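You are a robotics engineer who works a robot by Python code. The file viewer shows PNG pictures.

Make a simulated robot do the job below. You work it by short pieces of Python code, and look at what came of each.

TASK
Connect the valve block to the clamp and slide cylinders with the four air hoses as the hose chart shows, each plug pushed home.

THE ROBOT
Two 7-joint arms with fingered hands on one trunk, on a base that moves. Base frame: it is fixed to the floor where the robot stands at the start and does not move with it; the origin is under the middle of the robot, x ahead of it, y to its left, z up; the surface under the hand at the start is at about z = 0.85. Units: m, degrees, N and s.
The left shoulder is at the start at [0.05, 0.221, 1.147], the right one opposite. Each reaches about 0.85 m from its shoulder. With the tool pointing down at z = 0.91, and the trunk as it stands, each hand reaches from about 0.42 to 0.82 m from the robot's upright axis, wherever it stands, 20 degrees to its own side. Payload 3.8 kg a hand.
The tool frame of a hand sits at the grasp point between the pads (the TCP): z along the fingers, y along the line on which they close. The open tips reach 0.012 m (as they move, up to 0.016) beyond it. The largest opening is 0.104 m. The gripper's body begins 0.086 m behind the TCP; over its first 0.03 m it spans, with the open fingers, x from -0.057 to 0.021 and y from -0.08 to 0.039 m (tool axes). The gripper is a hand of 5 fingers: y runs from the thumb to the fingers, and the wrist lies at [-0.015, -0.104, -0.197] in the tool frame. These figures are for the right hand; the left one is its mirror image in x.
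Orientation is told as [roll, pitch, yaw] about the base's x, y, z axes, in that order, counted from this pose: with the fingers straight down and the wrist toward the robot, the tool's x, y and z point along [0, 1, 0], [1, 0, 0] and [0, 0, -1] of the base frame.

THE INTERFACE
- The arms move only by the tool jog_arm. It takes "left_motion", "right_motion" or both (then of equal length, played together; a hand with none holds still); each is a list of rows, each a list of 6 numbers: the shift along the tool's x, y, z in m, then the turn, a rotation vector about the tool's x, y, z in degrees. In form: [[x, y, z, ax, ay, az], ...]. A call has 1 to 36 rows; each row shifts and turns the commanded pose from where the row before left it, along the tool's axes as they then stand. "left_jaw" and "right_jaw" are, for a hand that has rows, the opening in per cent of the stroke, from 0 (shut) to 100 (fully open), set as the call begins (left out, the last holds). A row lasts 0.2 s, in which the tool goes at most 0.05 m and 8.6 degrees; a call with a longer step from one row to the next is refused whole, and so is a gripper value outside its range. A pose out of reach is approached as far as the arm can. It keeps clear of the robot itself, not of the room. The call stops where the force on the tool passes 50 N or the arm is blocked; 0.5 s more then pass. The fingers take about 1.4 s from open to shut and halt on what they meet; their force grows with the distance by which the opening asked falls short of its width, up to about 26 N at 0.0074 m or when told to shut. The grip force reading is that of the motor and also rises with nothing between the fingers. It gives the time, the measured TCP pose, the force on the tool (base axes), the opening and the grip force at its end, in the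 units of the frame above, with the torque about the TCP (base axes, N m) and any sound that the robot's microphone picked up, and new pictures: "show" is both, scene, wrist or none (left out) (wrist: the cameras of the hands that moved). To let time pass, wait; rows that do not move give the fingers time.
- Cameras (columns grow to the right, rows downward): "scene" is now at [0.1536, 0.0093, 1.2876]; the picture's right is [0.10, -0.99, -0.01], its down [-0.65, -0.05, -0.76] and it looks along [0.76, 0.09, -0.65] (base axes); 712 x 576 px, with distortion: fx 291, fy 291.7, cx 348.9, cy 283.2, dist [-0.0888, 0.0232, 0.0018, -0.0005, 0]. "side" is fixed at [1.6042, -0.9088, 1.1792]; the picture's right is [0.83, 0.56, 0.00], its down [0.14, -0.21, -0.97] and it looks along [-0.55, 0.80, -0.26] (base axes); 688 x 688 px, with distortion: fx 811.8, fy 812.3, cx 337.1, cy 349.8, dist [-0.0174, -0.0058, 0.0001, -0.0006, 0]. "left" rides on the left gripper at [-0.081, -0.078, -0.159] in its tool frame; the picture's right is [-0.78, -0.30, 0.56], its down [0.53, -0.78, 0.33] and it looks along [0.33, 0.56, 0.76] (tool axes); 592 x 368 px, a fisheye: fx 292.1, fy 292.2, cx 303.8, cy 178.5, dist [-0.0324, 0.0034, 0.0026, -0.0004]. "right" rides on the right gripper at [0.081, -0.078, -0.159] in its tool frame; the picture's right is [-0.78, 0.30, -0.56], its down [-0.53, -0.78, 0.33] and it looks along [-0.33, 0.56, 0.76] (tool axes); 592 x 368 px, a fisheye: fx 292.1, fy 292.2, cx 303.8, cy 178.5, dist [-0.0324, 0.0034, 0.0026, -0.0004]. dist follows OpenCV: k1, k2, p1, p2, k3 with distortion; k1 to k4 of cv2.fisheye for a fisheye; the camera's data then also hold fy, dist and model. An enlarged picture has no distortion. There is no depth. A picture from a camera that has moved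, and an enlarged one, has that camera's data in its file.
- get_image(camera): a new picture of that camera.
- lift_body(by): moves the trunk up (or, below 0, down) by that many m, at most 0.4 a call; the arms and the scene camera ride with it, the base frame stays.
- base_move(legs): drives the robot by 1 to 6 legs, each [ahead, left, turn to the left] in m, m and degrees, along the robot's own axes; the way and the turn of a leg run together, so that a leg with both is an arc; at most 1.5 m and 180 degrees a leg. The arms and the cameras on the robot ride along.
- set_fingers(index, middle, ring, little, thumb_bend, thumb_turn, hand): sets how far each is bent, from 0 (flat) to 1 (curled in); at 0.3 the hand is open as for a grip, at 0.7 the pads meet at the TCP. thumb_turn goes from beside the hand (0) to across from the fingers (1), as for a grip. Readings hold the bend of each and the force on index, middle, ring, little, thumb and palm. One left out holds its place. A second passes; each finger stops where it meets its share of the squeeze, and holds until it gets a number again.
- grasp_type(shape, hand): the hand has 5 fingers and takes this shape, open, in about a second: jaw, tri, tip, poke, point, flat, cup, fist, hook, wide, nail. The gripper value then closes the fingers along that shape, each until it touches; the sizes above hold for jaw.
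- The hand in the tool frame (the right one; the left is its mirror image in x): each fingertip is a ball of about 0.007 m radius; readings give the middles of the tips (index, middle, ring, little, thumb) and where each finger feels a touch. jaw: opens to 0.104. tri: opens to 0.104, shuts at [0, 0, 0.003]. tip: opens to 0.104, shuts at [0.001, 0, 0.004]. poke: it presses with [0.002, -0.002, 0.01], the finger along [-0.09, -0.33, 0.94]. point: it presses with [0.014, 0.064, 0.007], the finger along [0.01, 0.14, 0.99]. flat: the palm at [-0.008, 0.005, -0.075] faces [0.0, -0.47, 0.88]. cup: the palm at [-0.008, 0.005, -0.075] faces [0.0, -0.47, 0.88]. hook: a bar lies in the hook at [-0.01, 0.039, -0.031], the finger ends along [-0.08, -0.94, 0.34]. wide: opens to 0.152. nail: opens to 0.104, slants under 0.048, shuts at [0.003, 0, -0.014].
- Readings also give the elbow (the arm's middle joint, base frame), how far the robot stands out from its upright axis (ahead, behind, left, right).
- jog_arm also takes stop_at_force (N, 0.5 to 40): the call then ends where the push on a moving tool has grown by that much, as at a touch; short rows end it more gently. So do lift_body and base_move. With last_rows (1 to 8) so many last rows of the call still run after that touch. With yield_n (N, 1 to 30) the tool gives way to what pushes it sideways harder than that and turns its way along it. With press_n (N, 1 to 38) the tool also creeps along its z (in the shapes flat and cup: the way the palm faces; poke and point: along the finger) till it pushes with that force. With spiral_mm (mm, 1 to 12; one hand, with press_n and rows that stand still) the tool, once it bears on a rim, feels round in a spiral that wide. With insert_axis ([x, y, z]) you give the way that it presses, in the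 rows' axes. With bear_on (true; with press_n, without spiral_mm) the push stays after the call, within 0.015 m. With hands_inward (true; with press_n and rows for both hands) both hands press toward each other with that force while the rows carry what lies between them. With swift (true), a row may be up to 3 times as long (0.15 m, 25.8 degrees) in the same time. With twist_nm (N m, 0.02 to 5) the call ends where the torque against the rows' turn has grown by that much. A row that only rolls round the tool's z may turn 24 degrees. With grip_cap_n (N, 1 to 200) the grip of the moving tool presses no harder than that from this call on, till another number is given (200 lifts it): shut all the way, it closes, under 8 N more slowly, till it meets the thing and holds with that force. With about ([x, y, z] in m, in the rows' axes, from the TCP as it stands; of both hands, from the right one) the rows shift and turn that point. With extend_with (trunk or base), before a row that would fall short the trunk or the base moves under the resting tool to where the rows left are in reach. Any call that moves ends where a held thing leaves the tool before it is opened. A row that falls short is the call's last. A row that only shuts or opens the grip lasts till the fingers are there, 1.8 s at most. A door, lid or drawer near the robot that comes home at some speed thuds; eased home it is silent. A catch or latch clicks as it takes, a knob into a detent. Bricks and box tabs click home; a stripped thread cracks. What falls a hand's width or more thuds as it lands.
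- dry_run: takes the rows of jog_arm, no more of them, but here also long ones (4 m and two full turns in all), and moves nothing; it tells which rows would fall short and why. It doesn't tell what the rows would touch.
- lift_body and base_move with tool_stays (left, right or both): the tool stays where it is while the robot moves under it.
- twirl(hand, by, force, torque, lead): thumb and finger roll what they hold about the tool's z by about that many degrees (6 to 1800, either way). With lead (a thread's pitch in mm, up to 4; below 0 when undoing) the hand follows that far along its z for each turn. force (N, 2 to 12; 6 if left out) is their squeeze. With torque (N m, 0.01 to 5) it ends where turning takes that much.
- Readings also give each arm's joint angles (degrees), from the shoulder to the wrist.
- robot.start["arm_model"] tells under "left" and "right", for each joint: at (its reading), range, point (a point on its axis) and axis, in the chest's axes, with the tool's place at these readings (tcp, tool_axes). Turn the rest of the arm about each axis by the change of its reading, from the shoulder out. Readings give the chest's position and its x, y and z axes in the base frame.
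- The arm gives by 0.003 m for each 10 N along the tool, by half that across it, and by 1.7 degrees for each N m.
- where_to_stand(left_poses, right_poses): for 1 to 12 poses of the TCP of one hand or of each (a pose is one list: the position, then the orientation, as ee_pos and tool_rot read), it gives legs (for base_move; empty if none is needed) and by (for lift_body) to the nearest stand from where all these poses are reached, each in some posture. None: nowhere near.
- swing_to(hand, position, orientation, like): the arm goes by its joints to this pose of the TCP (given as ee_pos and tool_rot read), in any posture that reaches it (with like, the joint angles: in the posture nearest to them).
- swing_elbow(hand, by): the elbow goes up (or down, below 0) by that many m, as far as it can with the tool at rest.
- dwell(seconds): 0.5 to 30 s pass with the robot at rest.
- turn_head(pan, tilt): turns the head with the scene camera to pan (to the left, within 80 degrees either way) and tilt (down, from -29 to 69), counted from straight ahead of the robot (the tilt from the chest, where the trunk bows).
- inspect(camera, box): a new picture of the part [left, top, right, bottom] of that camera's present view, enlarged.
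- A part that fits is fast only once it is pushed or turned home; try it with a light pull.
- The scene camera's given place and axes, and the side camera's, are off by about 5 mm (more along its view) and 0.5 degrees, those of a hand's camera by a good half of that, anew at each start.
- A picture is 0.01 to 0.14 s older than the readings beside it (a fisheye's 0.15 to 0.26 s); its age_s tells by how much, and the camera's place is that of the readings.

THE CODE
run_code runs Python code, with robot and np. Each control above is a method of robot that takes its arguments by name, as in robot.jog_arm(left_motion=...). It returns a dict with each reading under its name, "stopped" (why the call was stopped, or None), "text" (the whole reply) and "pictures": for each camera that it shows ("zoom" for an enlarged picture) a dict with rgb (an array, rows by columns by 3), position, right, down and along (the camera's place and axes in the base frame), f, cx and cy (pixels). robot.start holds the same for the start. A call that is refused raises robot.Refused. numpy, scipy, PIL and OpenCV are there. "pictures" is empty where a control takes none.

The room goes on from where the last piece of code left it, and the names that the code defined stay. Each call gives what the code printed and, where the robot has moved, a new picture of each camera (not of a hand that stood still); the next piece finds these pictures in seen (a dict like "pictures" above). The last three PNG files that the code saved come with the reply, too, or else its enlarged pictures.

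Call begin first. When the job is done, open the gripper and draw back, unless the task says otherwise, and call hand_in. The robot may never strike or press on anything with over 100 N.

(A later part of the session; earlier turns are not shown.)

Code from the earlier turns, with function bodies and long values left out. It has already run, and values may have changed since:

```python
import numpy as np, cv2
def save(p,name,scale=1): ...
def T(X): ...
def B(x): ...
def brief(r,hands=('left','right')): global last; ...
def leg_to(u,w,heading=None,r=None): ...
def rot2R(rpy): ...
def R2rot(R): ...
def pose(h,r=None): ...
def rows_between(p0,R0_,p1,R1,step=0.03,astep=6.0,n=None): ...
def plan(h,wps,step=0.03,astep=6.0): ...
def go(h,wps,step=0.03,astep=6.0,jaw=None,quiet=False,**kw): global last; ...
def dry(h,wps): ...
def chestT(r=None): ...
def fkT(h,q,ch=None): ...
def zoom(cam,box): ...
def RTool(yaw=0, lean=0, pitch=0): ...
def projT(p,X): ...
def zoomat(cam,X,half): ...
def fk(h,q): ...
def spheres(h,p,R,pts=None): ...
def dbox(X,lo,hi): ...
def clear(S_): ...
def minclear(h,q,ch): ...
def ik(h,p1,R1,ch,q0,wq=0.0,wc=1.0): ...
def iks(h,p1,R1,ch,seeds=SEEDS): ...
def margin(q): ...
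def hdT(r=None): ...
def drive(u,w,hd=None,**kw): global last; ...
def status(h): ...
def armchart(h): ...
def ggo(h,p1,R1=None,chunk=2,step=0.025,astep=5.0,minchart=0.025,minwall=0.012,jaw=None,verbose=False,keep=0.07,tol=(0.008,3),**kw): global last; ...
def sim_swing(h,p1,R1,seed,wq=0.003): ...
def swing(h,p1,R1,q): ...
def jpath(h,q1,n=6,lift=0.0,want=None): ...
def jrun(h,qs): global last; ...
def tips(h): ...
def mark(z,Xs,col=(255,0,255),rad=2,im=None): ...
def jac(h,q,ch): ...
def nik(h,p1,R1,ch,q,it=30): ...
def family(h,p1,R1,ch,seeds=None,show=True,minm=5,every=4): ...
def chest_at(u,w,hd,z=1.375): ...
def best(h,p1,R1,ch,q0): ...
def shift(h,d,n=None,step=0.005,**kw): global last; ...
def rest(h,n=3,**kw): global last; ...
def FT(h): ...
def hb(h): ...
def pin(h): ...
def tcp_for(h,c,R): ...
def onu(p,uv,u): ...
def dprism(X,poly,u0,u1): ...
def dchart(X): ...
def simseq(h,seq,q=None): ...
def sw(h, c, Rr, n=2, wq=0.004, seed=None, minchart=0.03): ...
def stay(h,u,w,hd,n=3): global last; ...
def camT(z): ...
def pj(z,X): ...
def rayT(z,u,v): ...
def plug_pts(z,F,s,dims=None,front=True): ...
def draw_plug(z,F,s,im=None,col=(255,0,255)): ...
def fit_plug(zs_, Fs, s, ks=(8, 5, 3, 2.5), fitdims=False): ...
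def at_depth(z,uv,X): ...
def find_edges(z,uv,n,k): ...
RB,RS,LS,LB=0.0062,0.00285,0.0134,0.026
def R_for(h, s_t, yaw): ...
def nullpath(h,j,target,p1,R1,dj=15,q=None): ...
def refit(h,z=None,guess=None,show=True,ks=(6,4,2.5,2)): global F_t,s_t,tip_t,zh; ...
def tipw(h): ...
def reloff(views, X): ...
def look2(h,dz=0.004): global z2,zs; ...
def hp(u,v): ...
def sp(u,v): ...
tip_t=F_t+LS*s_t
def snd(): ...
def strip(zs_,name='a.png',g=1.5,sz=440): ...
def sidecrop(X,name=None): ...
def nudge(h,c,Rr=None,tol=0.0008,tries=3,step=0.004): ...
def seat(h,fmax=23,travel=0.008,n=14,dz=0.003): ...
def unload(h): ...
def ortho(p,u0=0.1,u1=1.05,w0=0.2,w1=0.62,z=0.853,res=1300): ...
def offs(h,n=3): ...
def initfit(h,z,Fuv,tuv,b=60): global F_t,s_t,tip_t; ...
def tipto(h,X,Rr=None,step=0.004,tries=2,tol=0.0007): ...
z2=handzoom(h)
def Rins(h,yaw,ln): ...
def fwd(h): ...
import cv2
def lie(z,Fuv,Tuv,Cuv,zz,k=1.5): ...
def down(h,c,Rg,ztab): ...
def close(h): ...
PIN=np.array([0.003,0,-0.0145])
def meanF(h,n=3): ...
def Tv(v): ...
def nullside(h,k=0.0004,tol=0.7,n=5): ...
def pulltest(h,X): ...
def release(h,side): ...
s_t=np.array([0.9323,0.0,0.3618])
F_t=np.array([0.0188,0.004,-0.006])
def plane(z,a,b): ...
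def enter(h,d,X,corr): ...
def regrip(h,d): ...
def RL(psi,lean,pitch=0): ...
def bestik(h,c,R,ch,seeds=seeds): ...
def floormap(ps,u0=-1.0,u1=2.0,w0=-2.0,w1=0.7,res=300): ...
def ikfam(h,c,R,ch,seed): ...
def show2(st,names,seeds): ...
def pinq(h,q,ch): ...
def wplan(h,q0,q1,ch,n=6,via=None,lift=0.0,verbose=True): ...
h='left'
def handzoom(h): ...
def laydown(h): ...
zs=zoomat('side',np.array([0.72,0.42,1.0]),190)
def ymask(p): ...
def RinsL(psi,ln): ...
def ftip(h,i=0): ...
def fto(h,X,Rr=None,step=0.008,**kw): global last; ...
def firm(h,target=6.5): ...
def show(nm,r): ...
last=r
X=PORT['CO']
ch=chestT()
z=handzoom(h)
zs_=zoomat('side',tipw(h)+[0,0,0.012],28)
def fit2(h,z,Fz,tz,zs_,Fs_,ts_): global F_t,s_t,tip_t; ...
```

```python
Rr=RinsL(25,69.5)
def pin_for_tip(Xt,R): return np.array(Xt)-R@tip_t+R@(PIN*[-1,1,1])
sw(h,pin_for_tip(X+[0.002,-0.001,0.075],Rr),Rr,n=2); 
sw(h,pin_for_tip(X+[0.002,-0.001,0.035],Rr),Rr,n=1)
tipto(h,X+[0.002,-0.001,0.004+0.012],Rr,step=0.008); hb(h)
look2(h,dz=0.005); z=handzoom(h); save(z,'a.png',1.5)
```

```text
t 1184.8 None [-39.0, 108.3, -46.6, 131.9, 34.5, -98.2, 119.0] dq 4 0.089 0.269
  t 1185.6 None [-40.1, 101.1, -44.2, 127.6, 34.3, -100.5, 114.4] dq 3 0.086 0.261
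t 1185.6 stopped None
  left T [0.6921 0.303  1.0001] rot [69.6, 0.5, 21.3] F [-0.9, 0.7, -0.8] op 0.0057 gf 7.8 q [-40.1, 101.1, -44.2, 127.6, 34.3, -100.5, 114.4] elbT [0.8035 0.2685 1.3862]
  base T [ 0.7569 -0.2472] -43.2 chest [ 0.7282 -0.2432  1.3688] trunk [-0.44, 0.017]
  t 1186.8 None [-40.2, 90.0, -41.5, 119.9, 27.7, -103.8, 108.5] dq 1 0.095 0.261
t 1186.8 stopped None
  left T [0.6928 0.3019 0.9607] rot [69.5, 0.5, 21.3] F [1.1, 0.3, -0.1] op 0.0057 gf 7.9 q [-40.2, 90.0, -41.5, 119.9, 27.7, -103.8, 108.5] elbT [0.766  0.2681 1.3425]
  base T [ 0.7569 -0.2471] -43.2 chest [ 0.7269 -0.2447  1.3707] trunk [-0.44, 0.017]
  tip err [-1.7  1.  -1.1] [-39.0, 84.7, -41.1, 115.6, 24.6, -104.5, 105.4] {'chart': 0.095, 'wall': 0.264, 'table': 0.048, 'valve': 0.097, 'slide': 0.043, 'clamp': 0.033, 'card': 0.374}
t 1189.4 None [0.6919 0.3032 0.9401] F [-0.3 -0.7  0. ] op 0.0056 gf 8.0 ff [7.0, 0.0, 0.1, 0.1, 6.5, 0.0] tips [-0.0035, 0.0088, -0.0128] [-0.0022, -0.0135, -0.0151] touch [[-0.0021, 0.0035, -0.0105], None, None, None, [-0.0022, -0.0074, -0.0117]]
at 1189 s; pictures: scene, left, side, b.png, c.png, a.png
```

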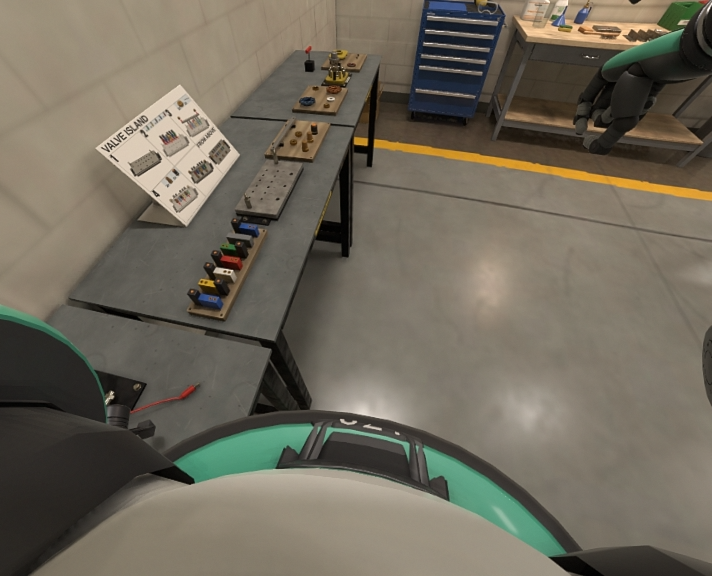

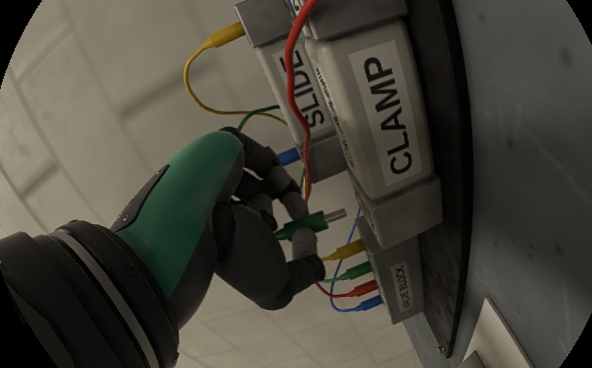

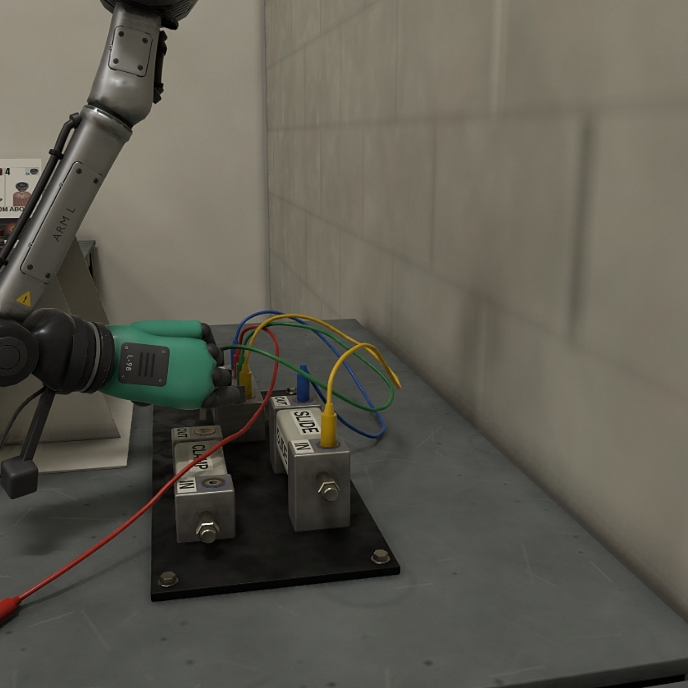

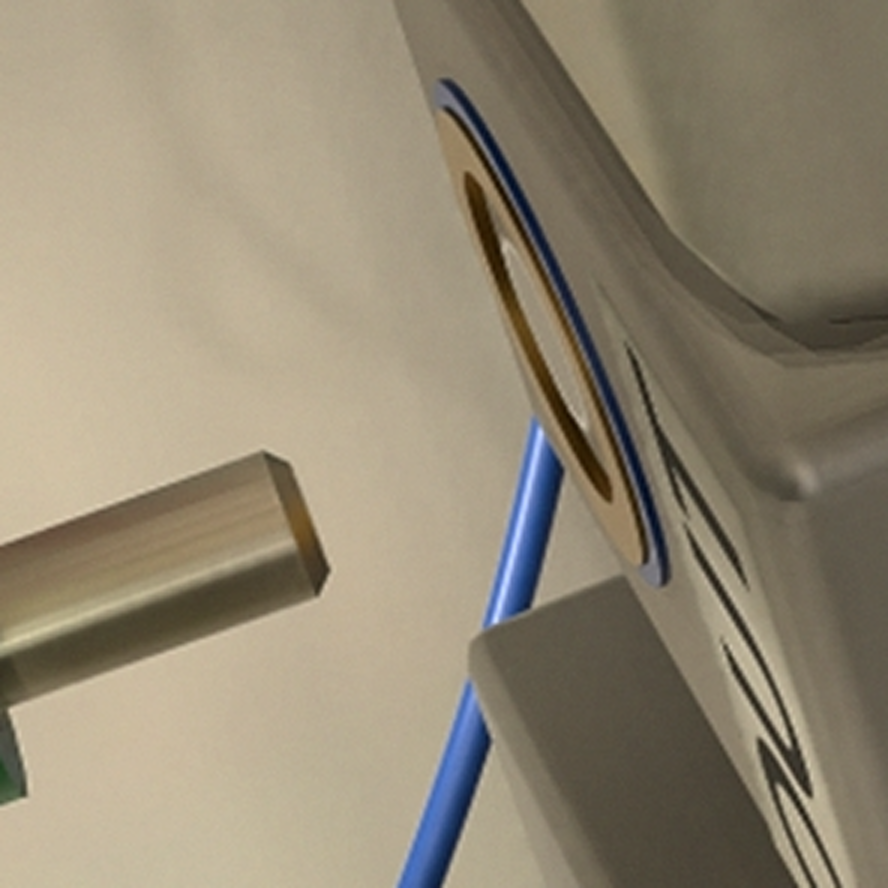

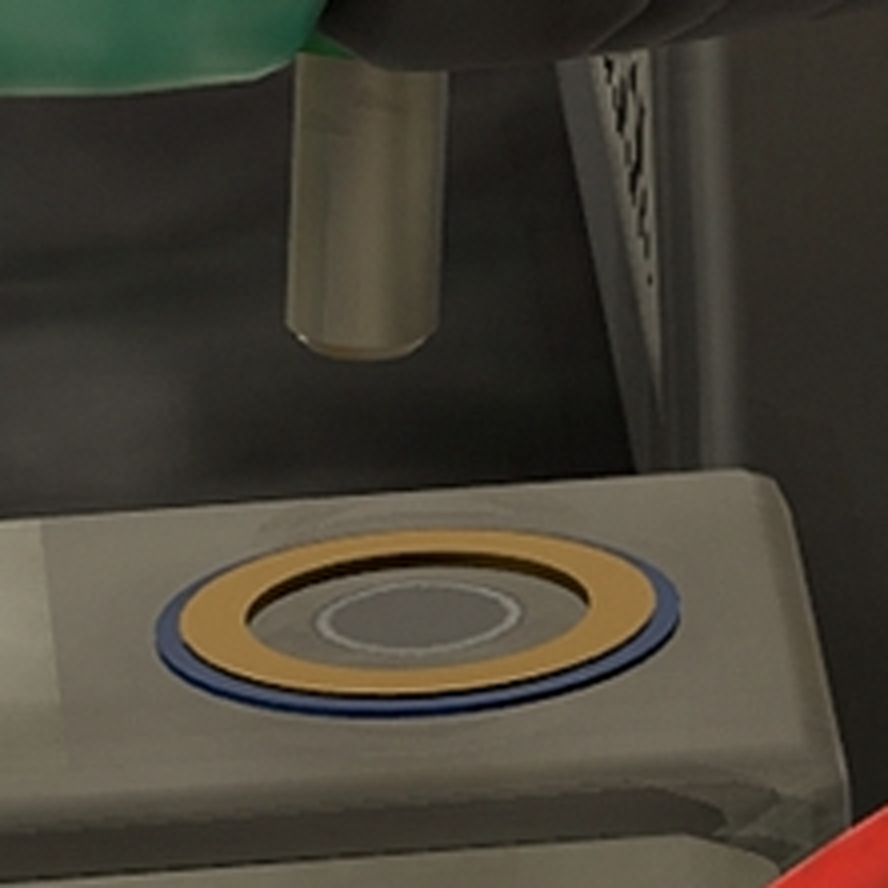

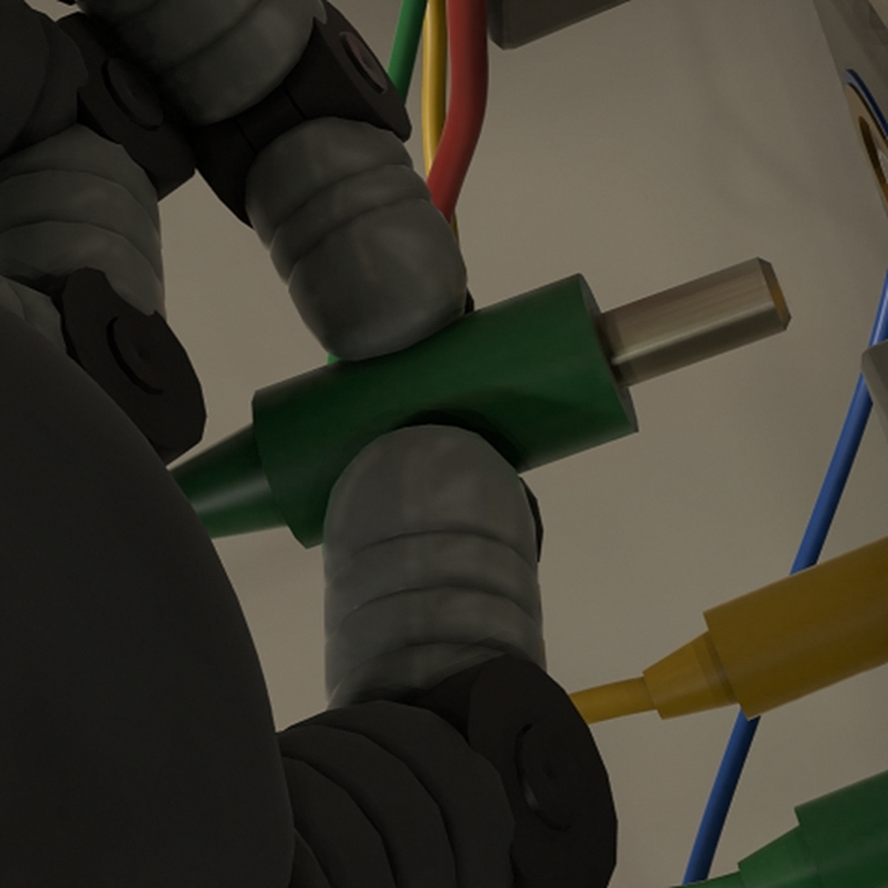

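```python
def planes(z,a,b,zs_,c,d_):
    n1=np.cross(rayT(z,*a)[1],rayT(z,*b)[1]); n2=np.cross(rayT(zs_,*c)[1],rayT(zs_,*d_)[1])
    s=np.cross(n1,n2); s/=np.linalg.norm(s); s*=-np.sign(s[2]); return s
s1=planes(z,(282/1.5,470/1.5),(778/1.5,294/1.5),zs,sp(371,75),sp(362,330)); print(s1)
d,res=reloff([(z2,hp(309,516),hp(549,335)),(zs,sp(362,340),sp(419,619))],X); print(d*1000,res*1000)
im=refit(h,z,guess=((608/1.5,353/1.5),(778/1.5,294/1.5)),ks=(3,2.5,2)); save(im,'a.png',1.5)
```

```text
[-0.0069 -0.0746 -0.9972]
[-2.3363 -1.639  11.1152] 0.24963452818012827
s_t [-0.9461 -0.0659  0.3171] b 71.5 lat -3.8 F_t [-0.0172 -0.0013 -0.0041] s [ 0.0007 -0.0805 -0.9968] tilt 4.6 res 0.36
at 1189 s; pictures: a.png
```

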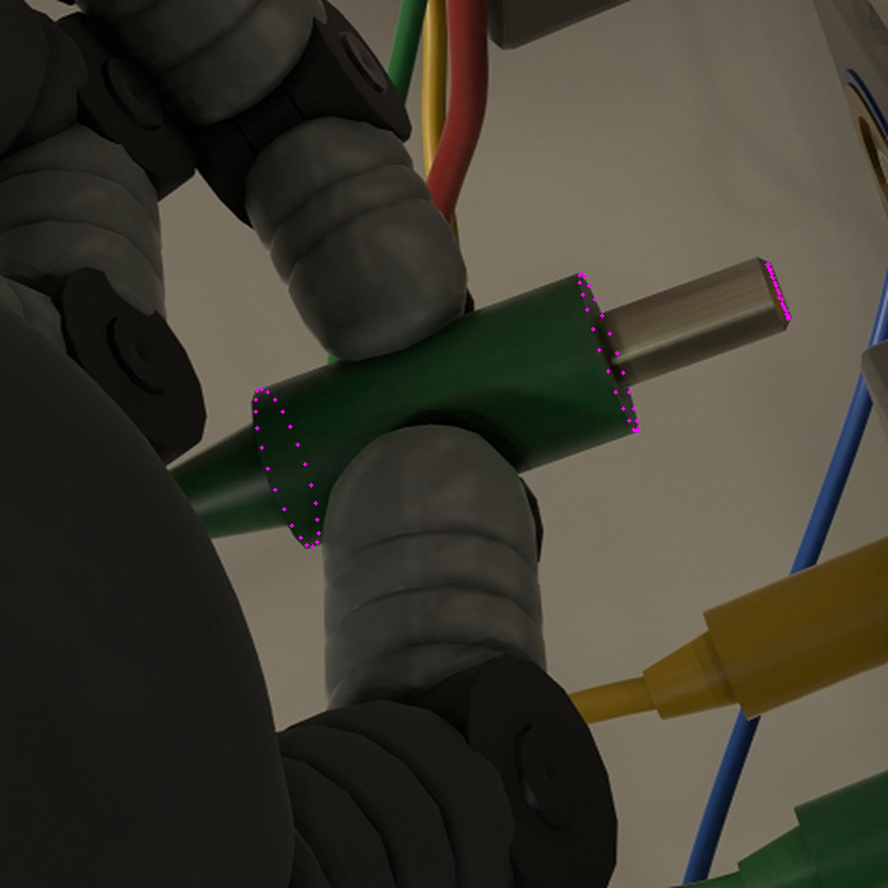

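```python
Xp=tipw(h)-d; print(Xp,Xp-X)
s_t[1]=-0.055; Rr=RinsL(25,70)
tipto(h,Xp+[0,0,0.0045],Rr,step=0.003); hb(h); look2(h,dz=0.001)
```

```text
[0.7027 0.2984 0.901 ] [0.0012 0.0001 0.0034]
  tip err [-0.2 -0.  -0.1] [-37.6, 79.9, -41.4, 112.6, 20.2, -108.7, 105.4] {'chart': 0.084, 'wall': 0.269, 'table': 0.033, 'valve': 0.094, 'slide': 0.043, 'clamp': 0.028, 'card': 0.378}
t 1192.0 None [0.6936 0.303  0.9336] F [-0.5 -0.2  0.2] op 0.0056 gf 7.6 ff [6.9, 0.1, 0.0, 0.1, 6.5, 0.0] tips [-0.0035, 0.0088, -0.0128] [-0.0022, -0.0135, -0.0151] touch [[-0.0021, 0.0045, -0.0107], None, None, None, [-0.0022, -0.0081, -0.0111]]
at 1192 s; pictures: scene, left, side, b.png, c.png
```

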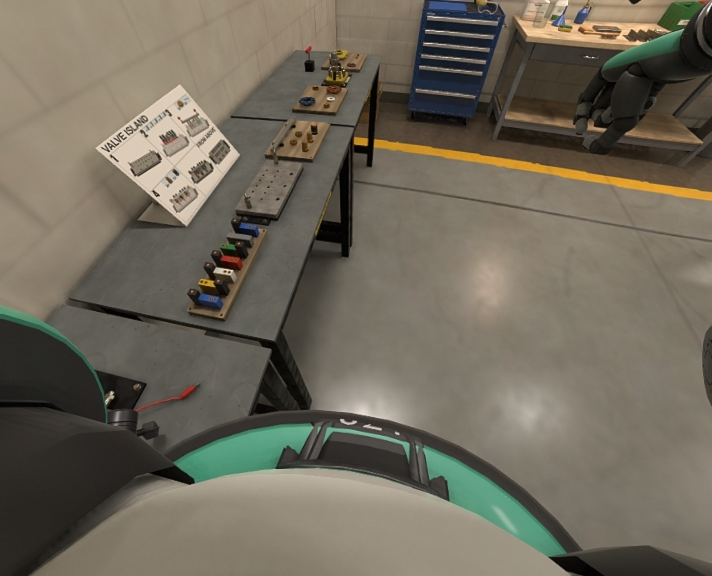

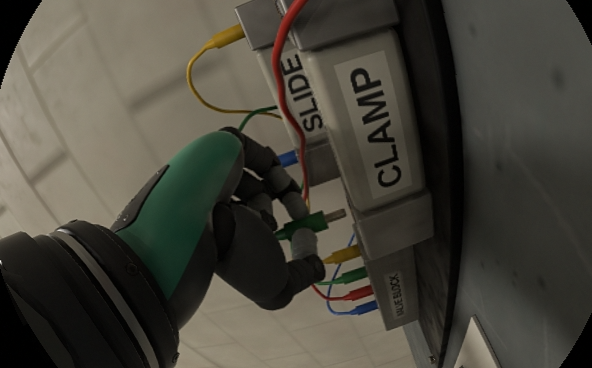

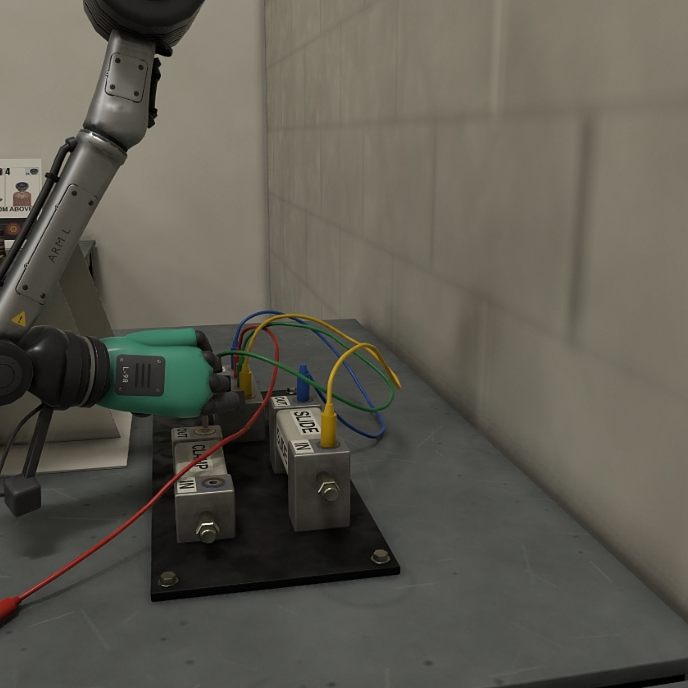

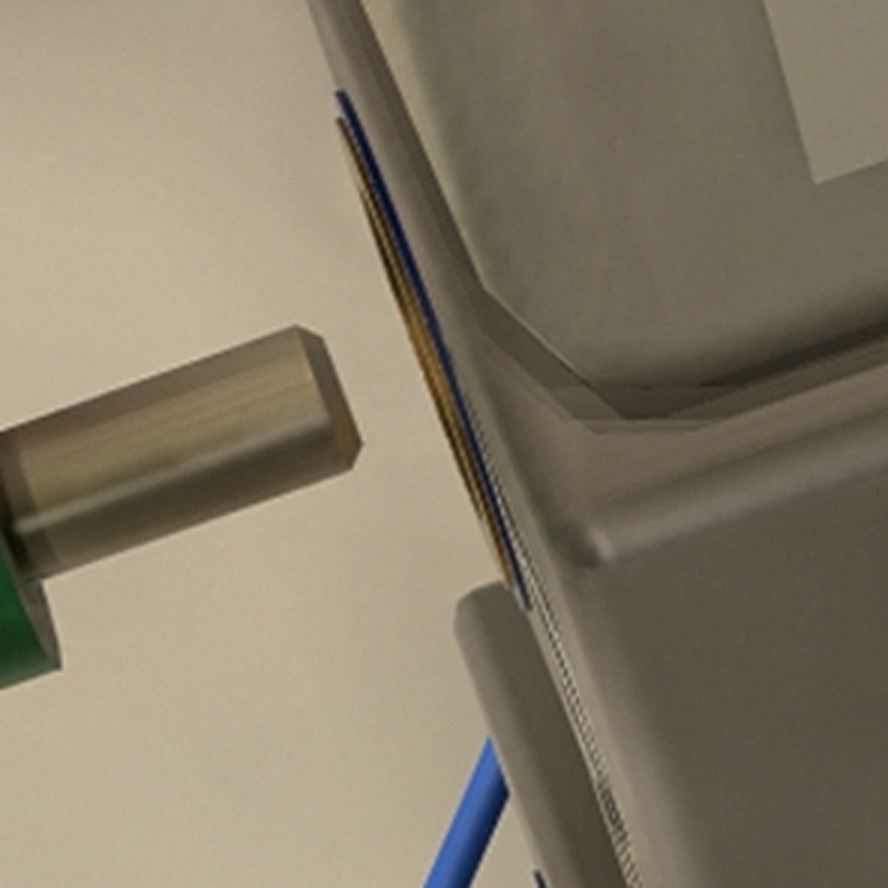

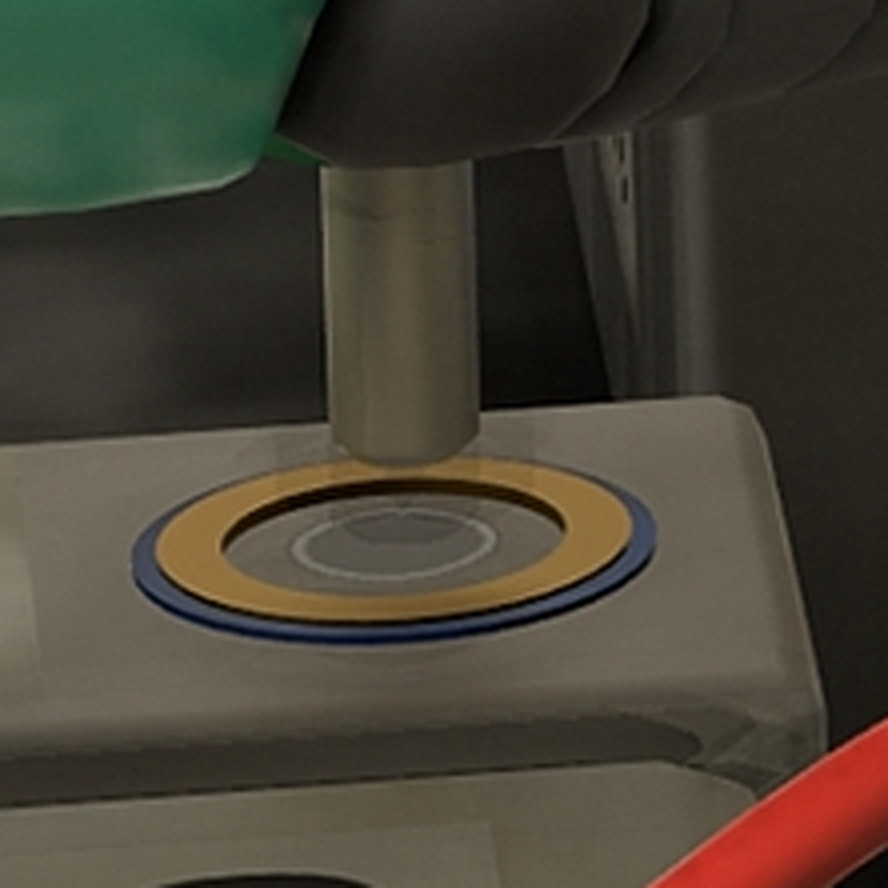

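```python
d,res=reloff([(z2,hp(342,389),hp(433,350)),(zs,sp(406,446),sp(394,545))],X); print(d*1000,res*1000)
p0=pose(h)[0]
shift(h,np.array([-d[0],-d[1],-0.0015]),n=2); rest(h,2); print((pose(h)[0]-p0)*1000,FT(h))
for i in range(4):
    shift(h,np.array([0,0,-0.0017]),n=2); rest(h,2); print((pose(h)[0]-p0)*1000,FT(h),last['left_joint angles'])
    if FT(h)[2]>2.5: break
za=handzoom(h); zc=zoomat('side',X+np.array([0,0,0.010]),25); strip([za,zc],sz=600,g=1.7); hb(h)
```

```text
[-0.9986  0.7261  3.7559] 0.12859578873392621
[ 1.3742 -1.4531 -0.7   ] [ 0.0118  0.4241 -0.5   ]
[ 1.8141 -0.8995 -2.7   ] [ 0.5536 -0.4399 -0.2   ] [-37.2, 79.1, -41.5, 112.1, 19.7, -108.8, 104.8]
[ 0.5126  0.6223 -3.6   ] [-0.1493 -0.2788  0.1   ] [-37.0, 78.6, -41.6, 111.6, 19.3, -108.8, 104.6]
[ 0.4162 -0.2946 -6.1   ] [-0.2061  0.218   0.7   ] [-36.9, 78.3, -41.6, 111.3, 19.1, -108.8, 104.4]
[-0.3064 -0.8403 -8.6   ] [0.5165 0.7637 0.5   ] [-36.8, 77.8, -41.7, 110.9, 18.7, -108.7, 104.2]
t 1198.5 None [0.6933 0.3022 0.925 ] F [0.5 0.8 0.5] op 0.0057 gf 8.1 ff [10.1, 0.0, 0.0, 0.1, 10.0, 0.0] tips [-0.0043, 0.0083, -0.0144] [-0.0022, -0.0135, -0.0151] touch [[-0.0031, 0.0041, -0.0113], None, None, None, [-0.0024, -0.0075, -0.0111]]
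at 1199 s; pictures: scene, left, side, a.png
```

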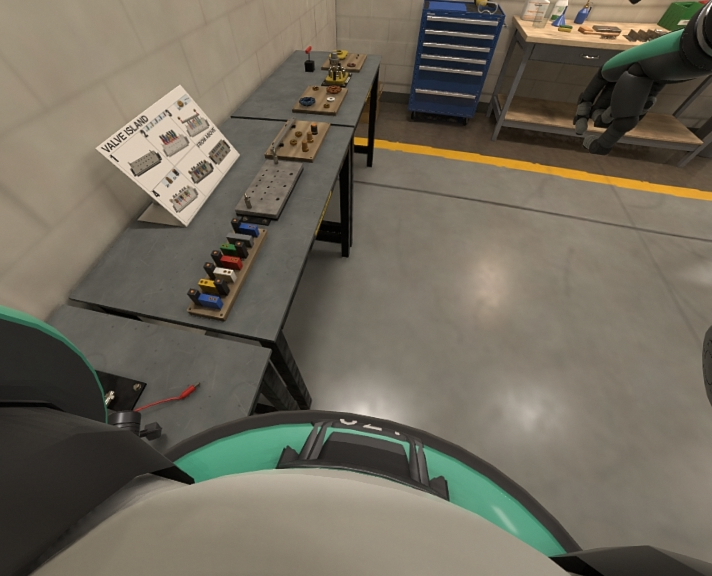

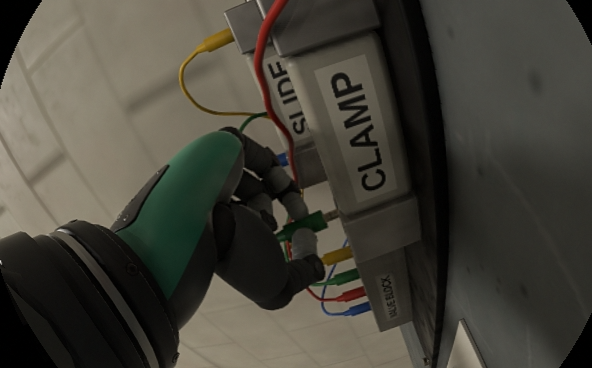

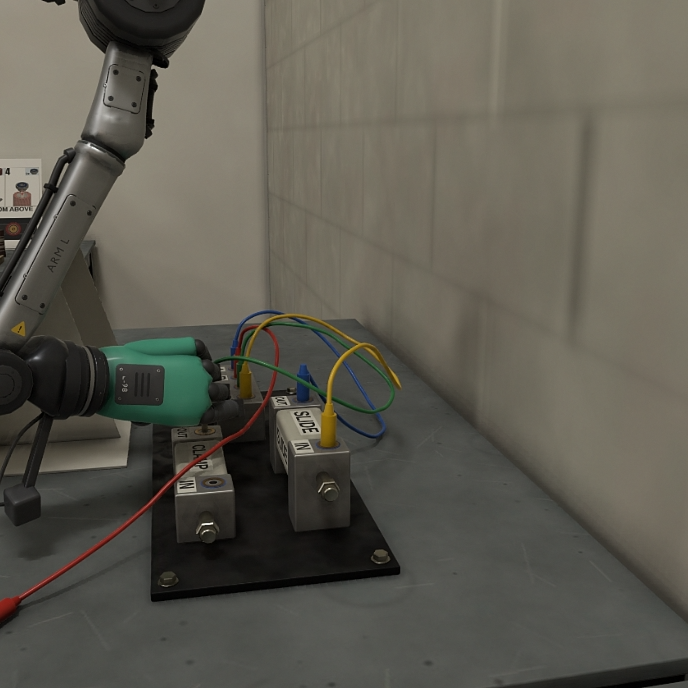

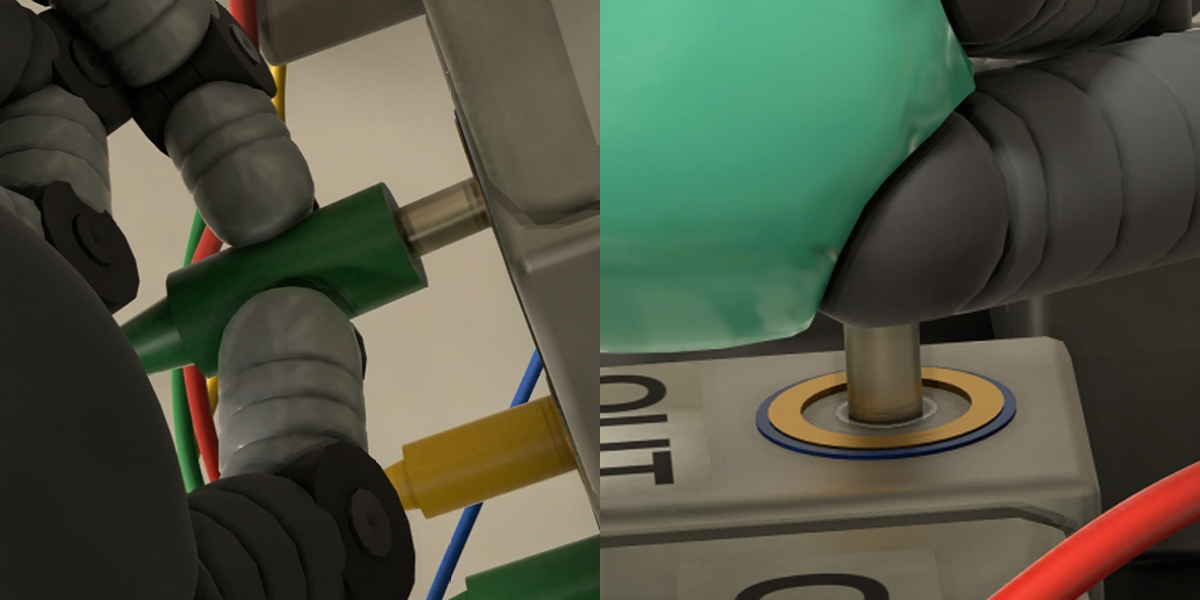

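```python
rest(h,2,left_jaw=0,grip_cap_n=14)
seat(h,fmax=6,travel=0.008,n=6,dz=0.002)
za=handzoom(h); zc=zoomat('side',X+np.array([0,0,0.010]),25); strip([za,zc],sz=600,g=1.7); print(status(h)); hb(h); print(last['left_joint angles'])
```

```text
[ 0.4 -1.  -1.7] F [0.1 0.1 4.1] tips x -0.004 -0.0003 op 0.0057
   [ 0.5 -1.4 -2.3] F [0.4 0.3 2.3] tips x -0.004 -0.0003 op 0.0057
   [ 0.1 -0.7 -3.5] F [0.2 0.4 4.7] tips x -0.004 -0.0003 op 0.0057
   [ 1.2 -0.5 -5.8] F [-0.5  0.8  8.1] tips x -0.004 -0.0003 op 0.0057
{'chart': 0.077, 'wall': 0.274, 'table': 0.019, 'valve': 0.091, 'slide': 0.042, 'clamp': 0.013, 'card': 0.377}
t 1203.9 None [0.6949 0.3018 0.9191] F [-0.5  0.8  8.1] op 0.0057 gf 14.3 ff [13.2, 0.1, 0.0, 0.0, 12.8, 0.1] tips [-0.004, 0.0094, -0.0144] [-0.0003, -0.0131, -0.0149] touch [[-0.0032, 0.0044, -0.0096], None, None, None, [-0.0016, -0.0073, -0.0103]]
[-35.9, 76.2, -41.9, 109.4, 17.6, -109.0, 103.3]
at 1204 s; pictures: scene, left, side, a.png
```

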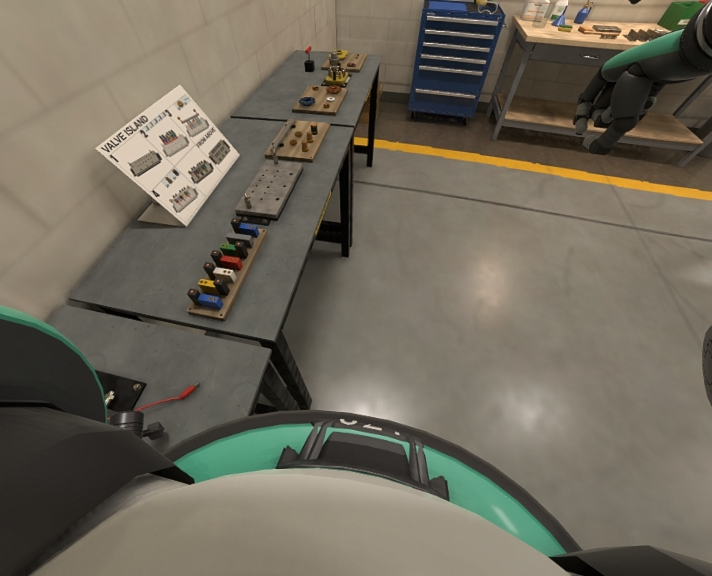

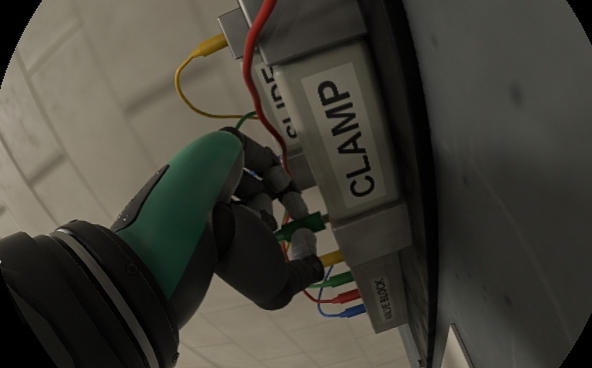

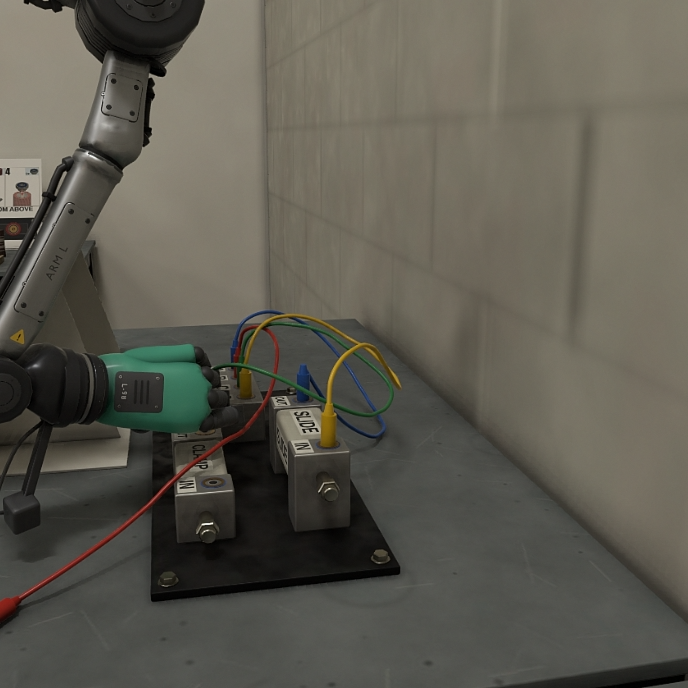

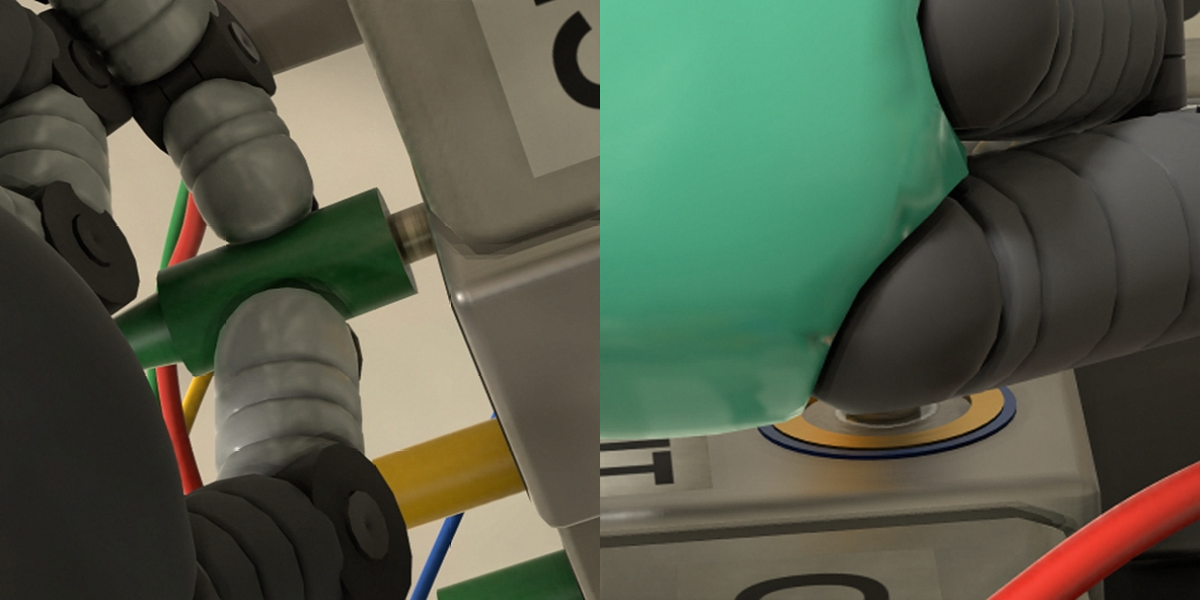

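```python
unload(h)
rest(h,5,left_jaw=19); hb(h); z0=handzoom(h)
c=pin(h)+fwd(h)*0.003+np.array([0,0,0.0035])
print(nudge(h,c,RL(25,66),tries=2)); z1_=handzoom(h)
rest(h,7,left_jaw=0,grip_cap_n=12); hb(h)
nullside(h,n=3)
z=handzoom(h); strip([z0,z1_,z],g=1.7); print(status(h),last['left_joint angles'])
```

```text
unloaded [ 1.6  0.2 -1.1]
t 1207.8 None [0.6955 0.3021 0.9217] F [0.3 0.1 0.7] op 0.0195 gf 0.0 ff [0.1, 0.1, 0.1, 0.1, 0.0, 0.0] tips [-0.0034, 0.0171, -0.0137] [-0.0036, -0.0183, -0.015] touch None
[-0.0007  0.002   0.0008]
t 1213.0 None [0.6926 0.3048 0.925 ] F [ 1.5 -1.   0.4] op 0.0064 gf 11.9 ff [11.1, 0.1, 0.1, 0.0, 11.3, 0.0] tips [-0.0041, 0.0092, -0.0139] [-0.0027, -0.0124, -0.0151] touch [[-0.004, 0.0053, -0.0117], None, None, None, [-0.0029, -0.0083, -0.0132]]
  F [ 1.04 -0.67  0.11] [0.6927 0.3049 0.925 ]
  F [ 0.98 -1.17  0.23] [0.6927 0.3049 0.925 ]
  F [ 1.76 -0.28  0.71] [0.6921 0.3044 0.925 ]
{'chart': 0.09, 'wall': 0.266, 'table': 0.044, 'valve': 0.09, 'slide': 0.04, 'clamp': 0.02, 'card': 0.379} [-39.8, 83.9, -41.2, 114.5, 22.4, -101.1, 107.7]
at 1217 s; pictures: scene, left, side, a.png
```

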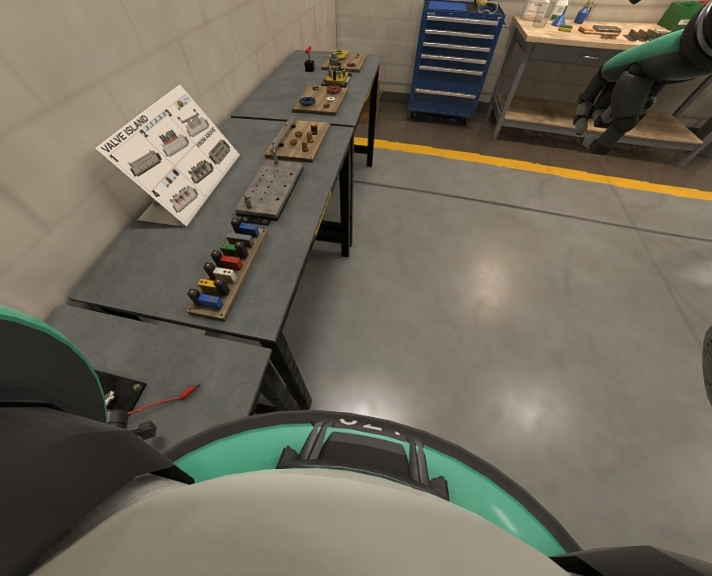

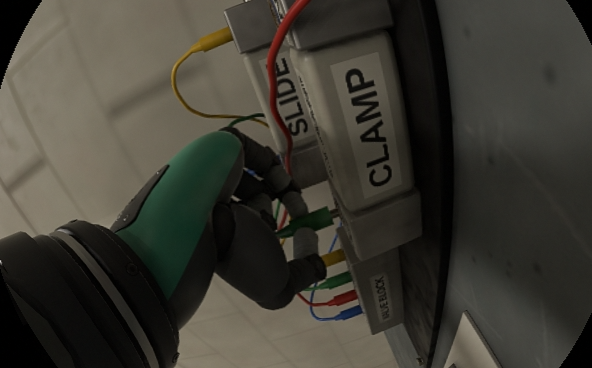

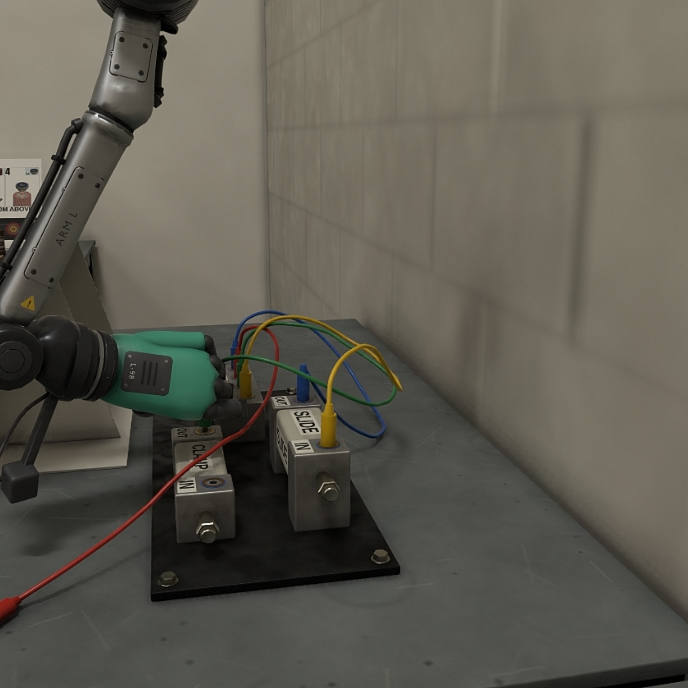

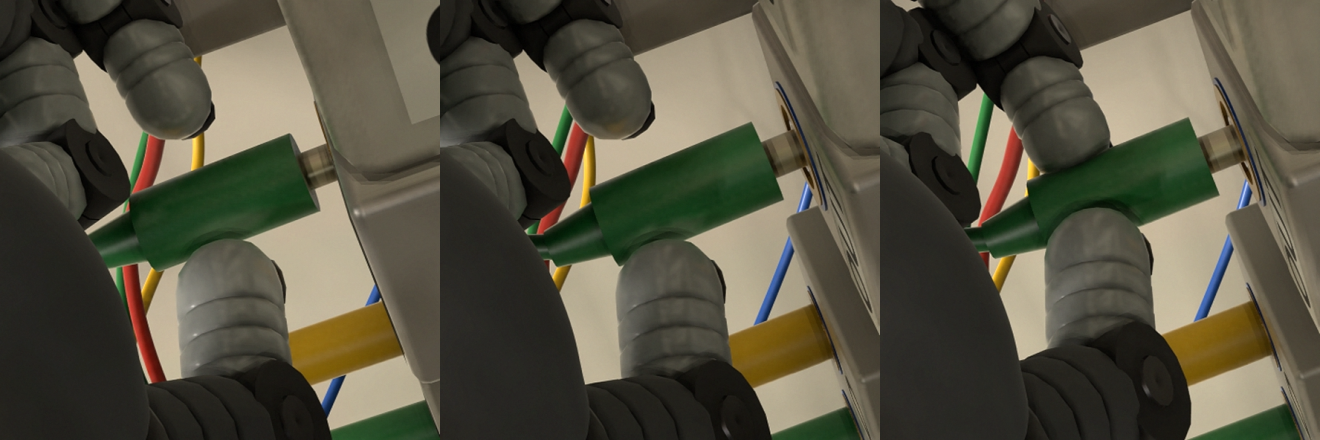

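```python
rest(h,5,left_jaw=0,grip_cap_n=26); hb(h); nullside(h,n=3,tol=1.0)
z0=handzoom(h)
seat(h,fmax=21,travel=0.0135)
za=handzoom(h); strip([z0,za],sz=600,g=1.7); print(status(h)); hb(h)
```

```text
t 1217.9 None [0.6914 0.3037 0.9249] F [1.2 0.5 1. ] op 0.0056 gf 26.6 ff [22.8, 0.1, 0.0, 0.0, 22.3, 0.0] tips [-0.0046, 0.0089, -0.0128] [-0.003, -0.0115, -0.0148] touch [[-0.0037, 0.0047, -0.0099], None, None, None, [-0.0042, -0.007, -0.0121]]
  F [ 1.35 -0.13  1.2 ] [0.6914 0.3037 0.9249]
  F [0.72 0.34 1.33] [0.6915 0.3037 0.9249]
   [ 1.  -0.7 -2.5] F [-0.6  1.4  8.8] tips x -0.0046 -0.0012 op 0.0055
   [ 2.7  0.6 -3.1] F [-0.4 -0.7 12. ] tips x -0.0046 -0.0001 op 0.0055
   [ 1.3  0.7 -4.1] F [ 0.3 -1.1 14.3] tips x -0.0046 -0.0001 op 0.0054
   [ 2.4  0.2 -6.8] F [-0.6 -1.1 19. ] tips x -0.0046 0.0018 op 0.0057
   [  2.3   0.  -11.8] F [ 0.3 -0.5 13.5] tips x -0.0046 0.0018 op 0.0056
   [  2.   -0.3 -13. ] F [-0.6 -0.4 23.5] tips x -0.0043 0.0034 op 0.0057
{'chart': 0.082, 'wall': 0.271, 'table': 0.03, 'valve': 0.087, 'slide': 0.04, 'clamp': 0.007, 'card': 0.379}
t 1226.8 None [0.6936 0.3034 0.9119] F [-0.6 -0.4 23.5] op 0.0057 gf 25.6 ff [26.4, 0.0, 0.0, 0.0, 26.7, 0.0] tips [-0.0043, 0.0097, -0.0131] [0.0034, -0.0109, -0.0158] touch [[-0.0018, 0.0045, -0.0103], None, None, None, [0.0012, -0.0075, -0.0132]]
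at 1227 s; pictures: scene, left, side, a.png
```

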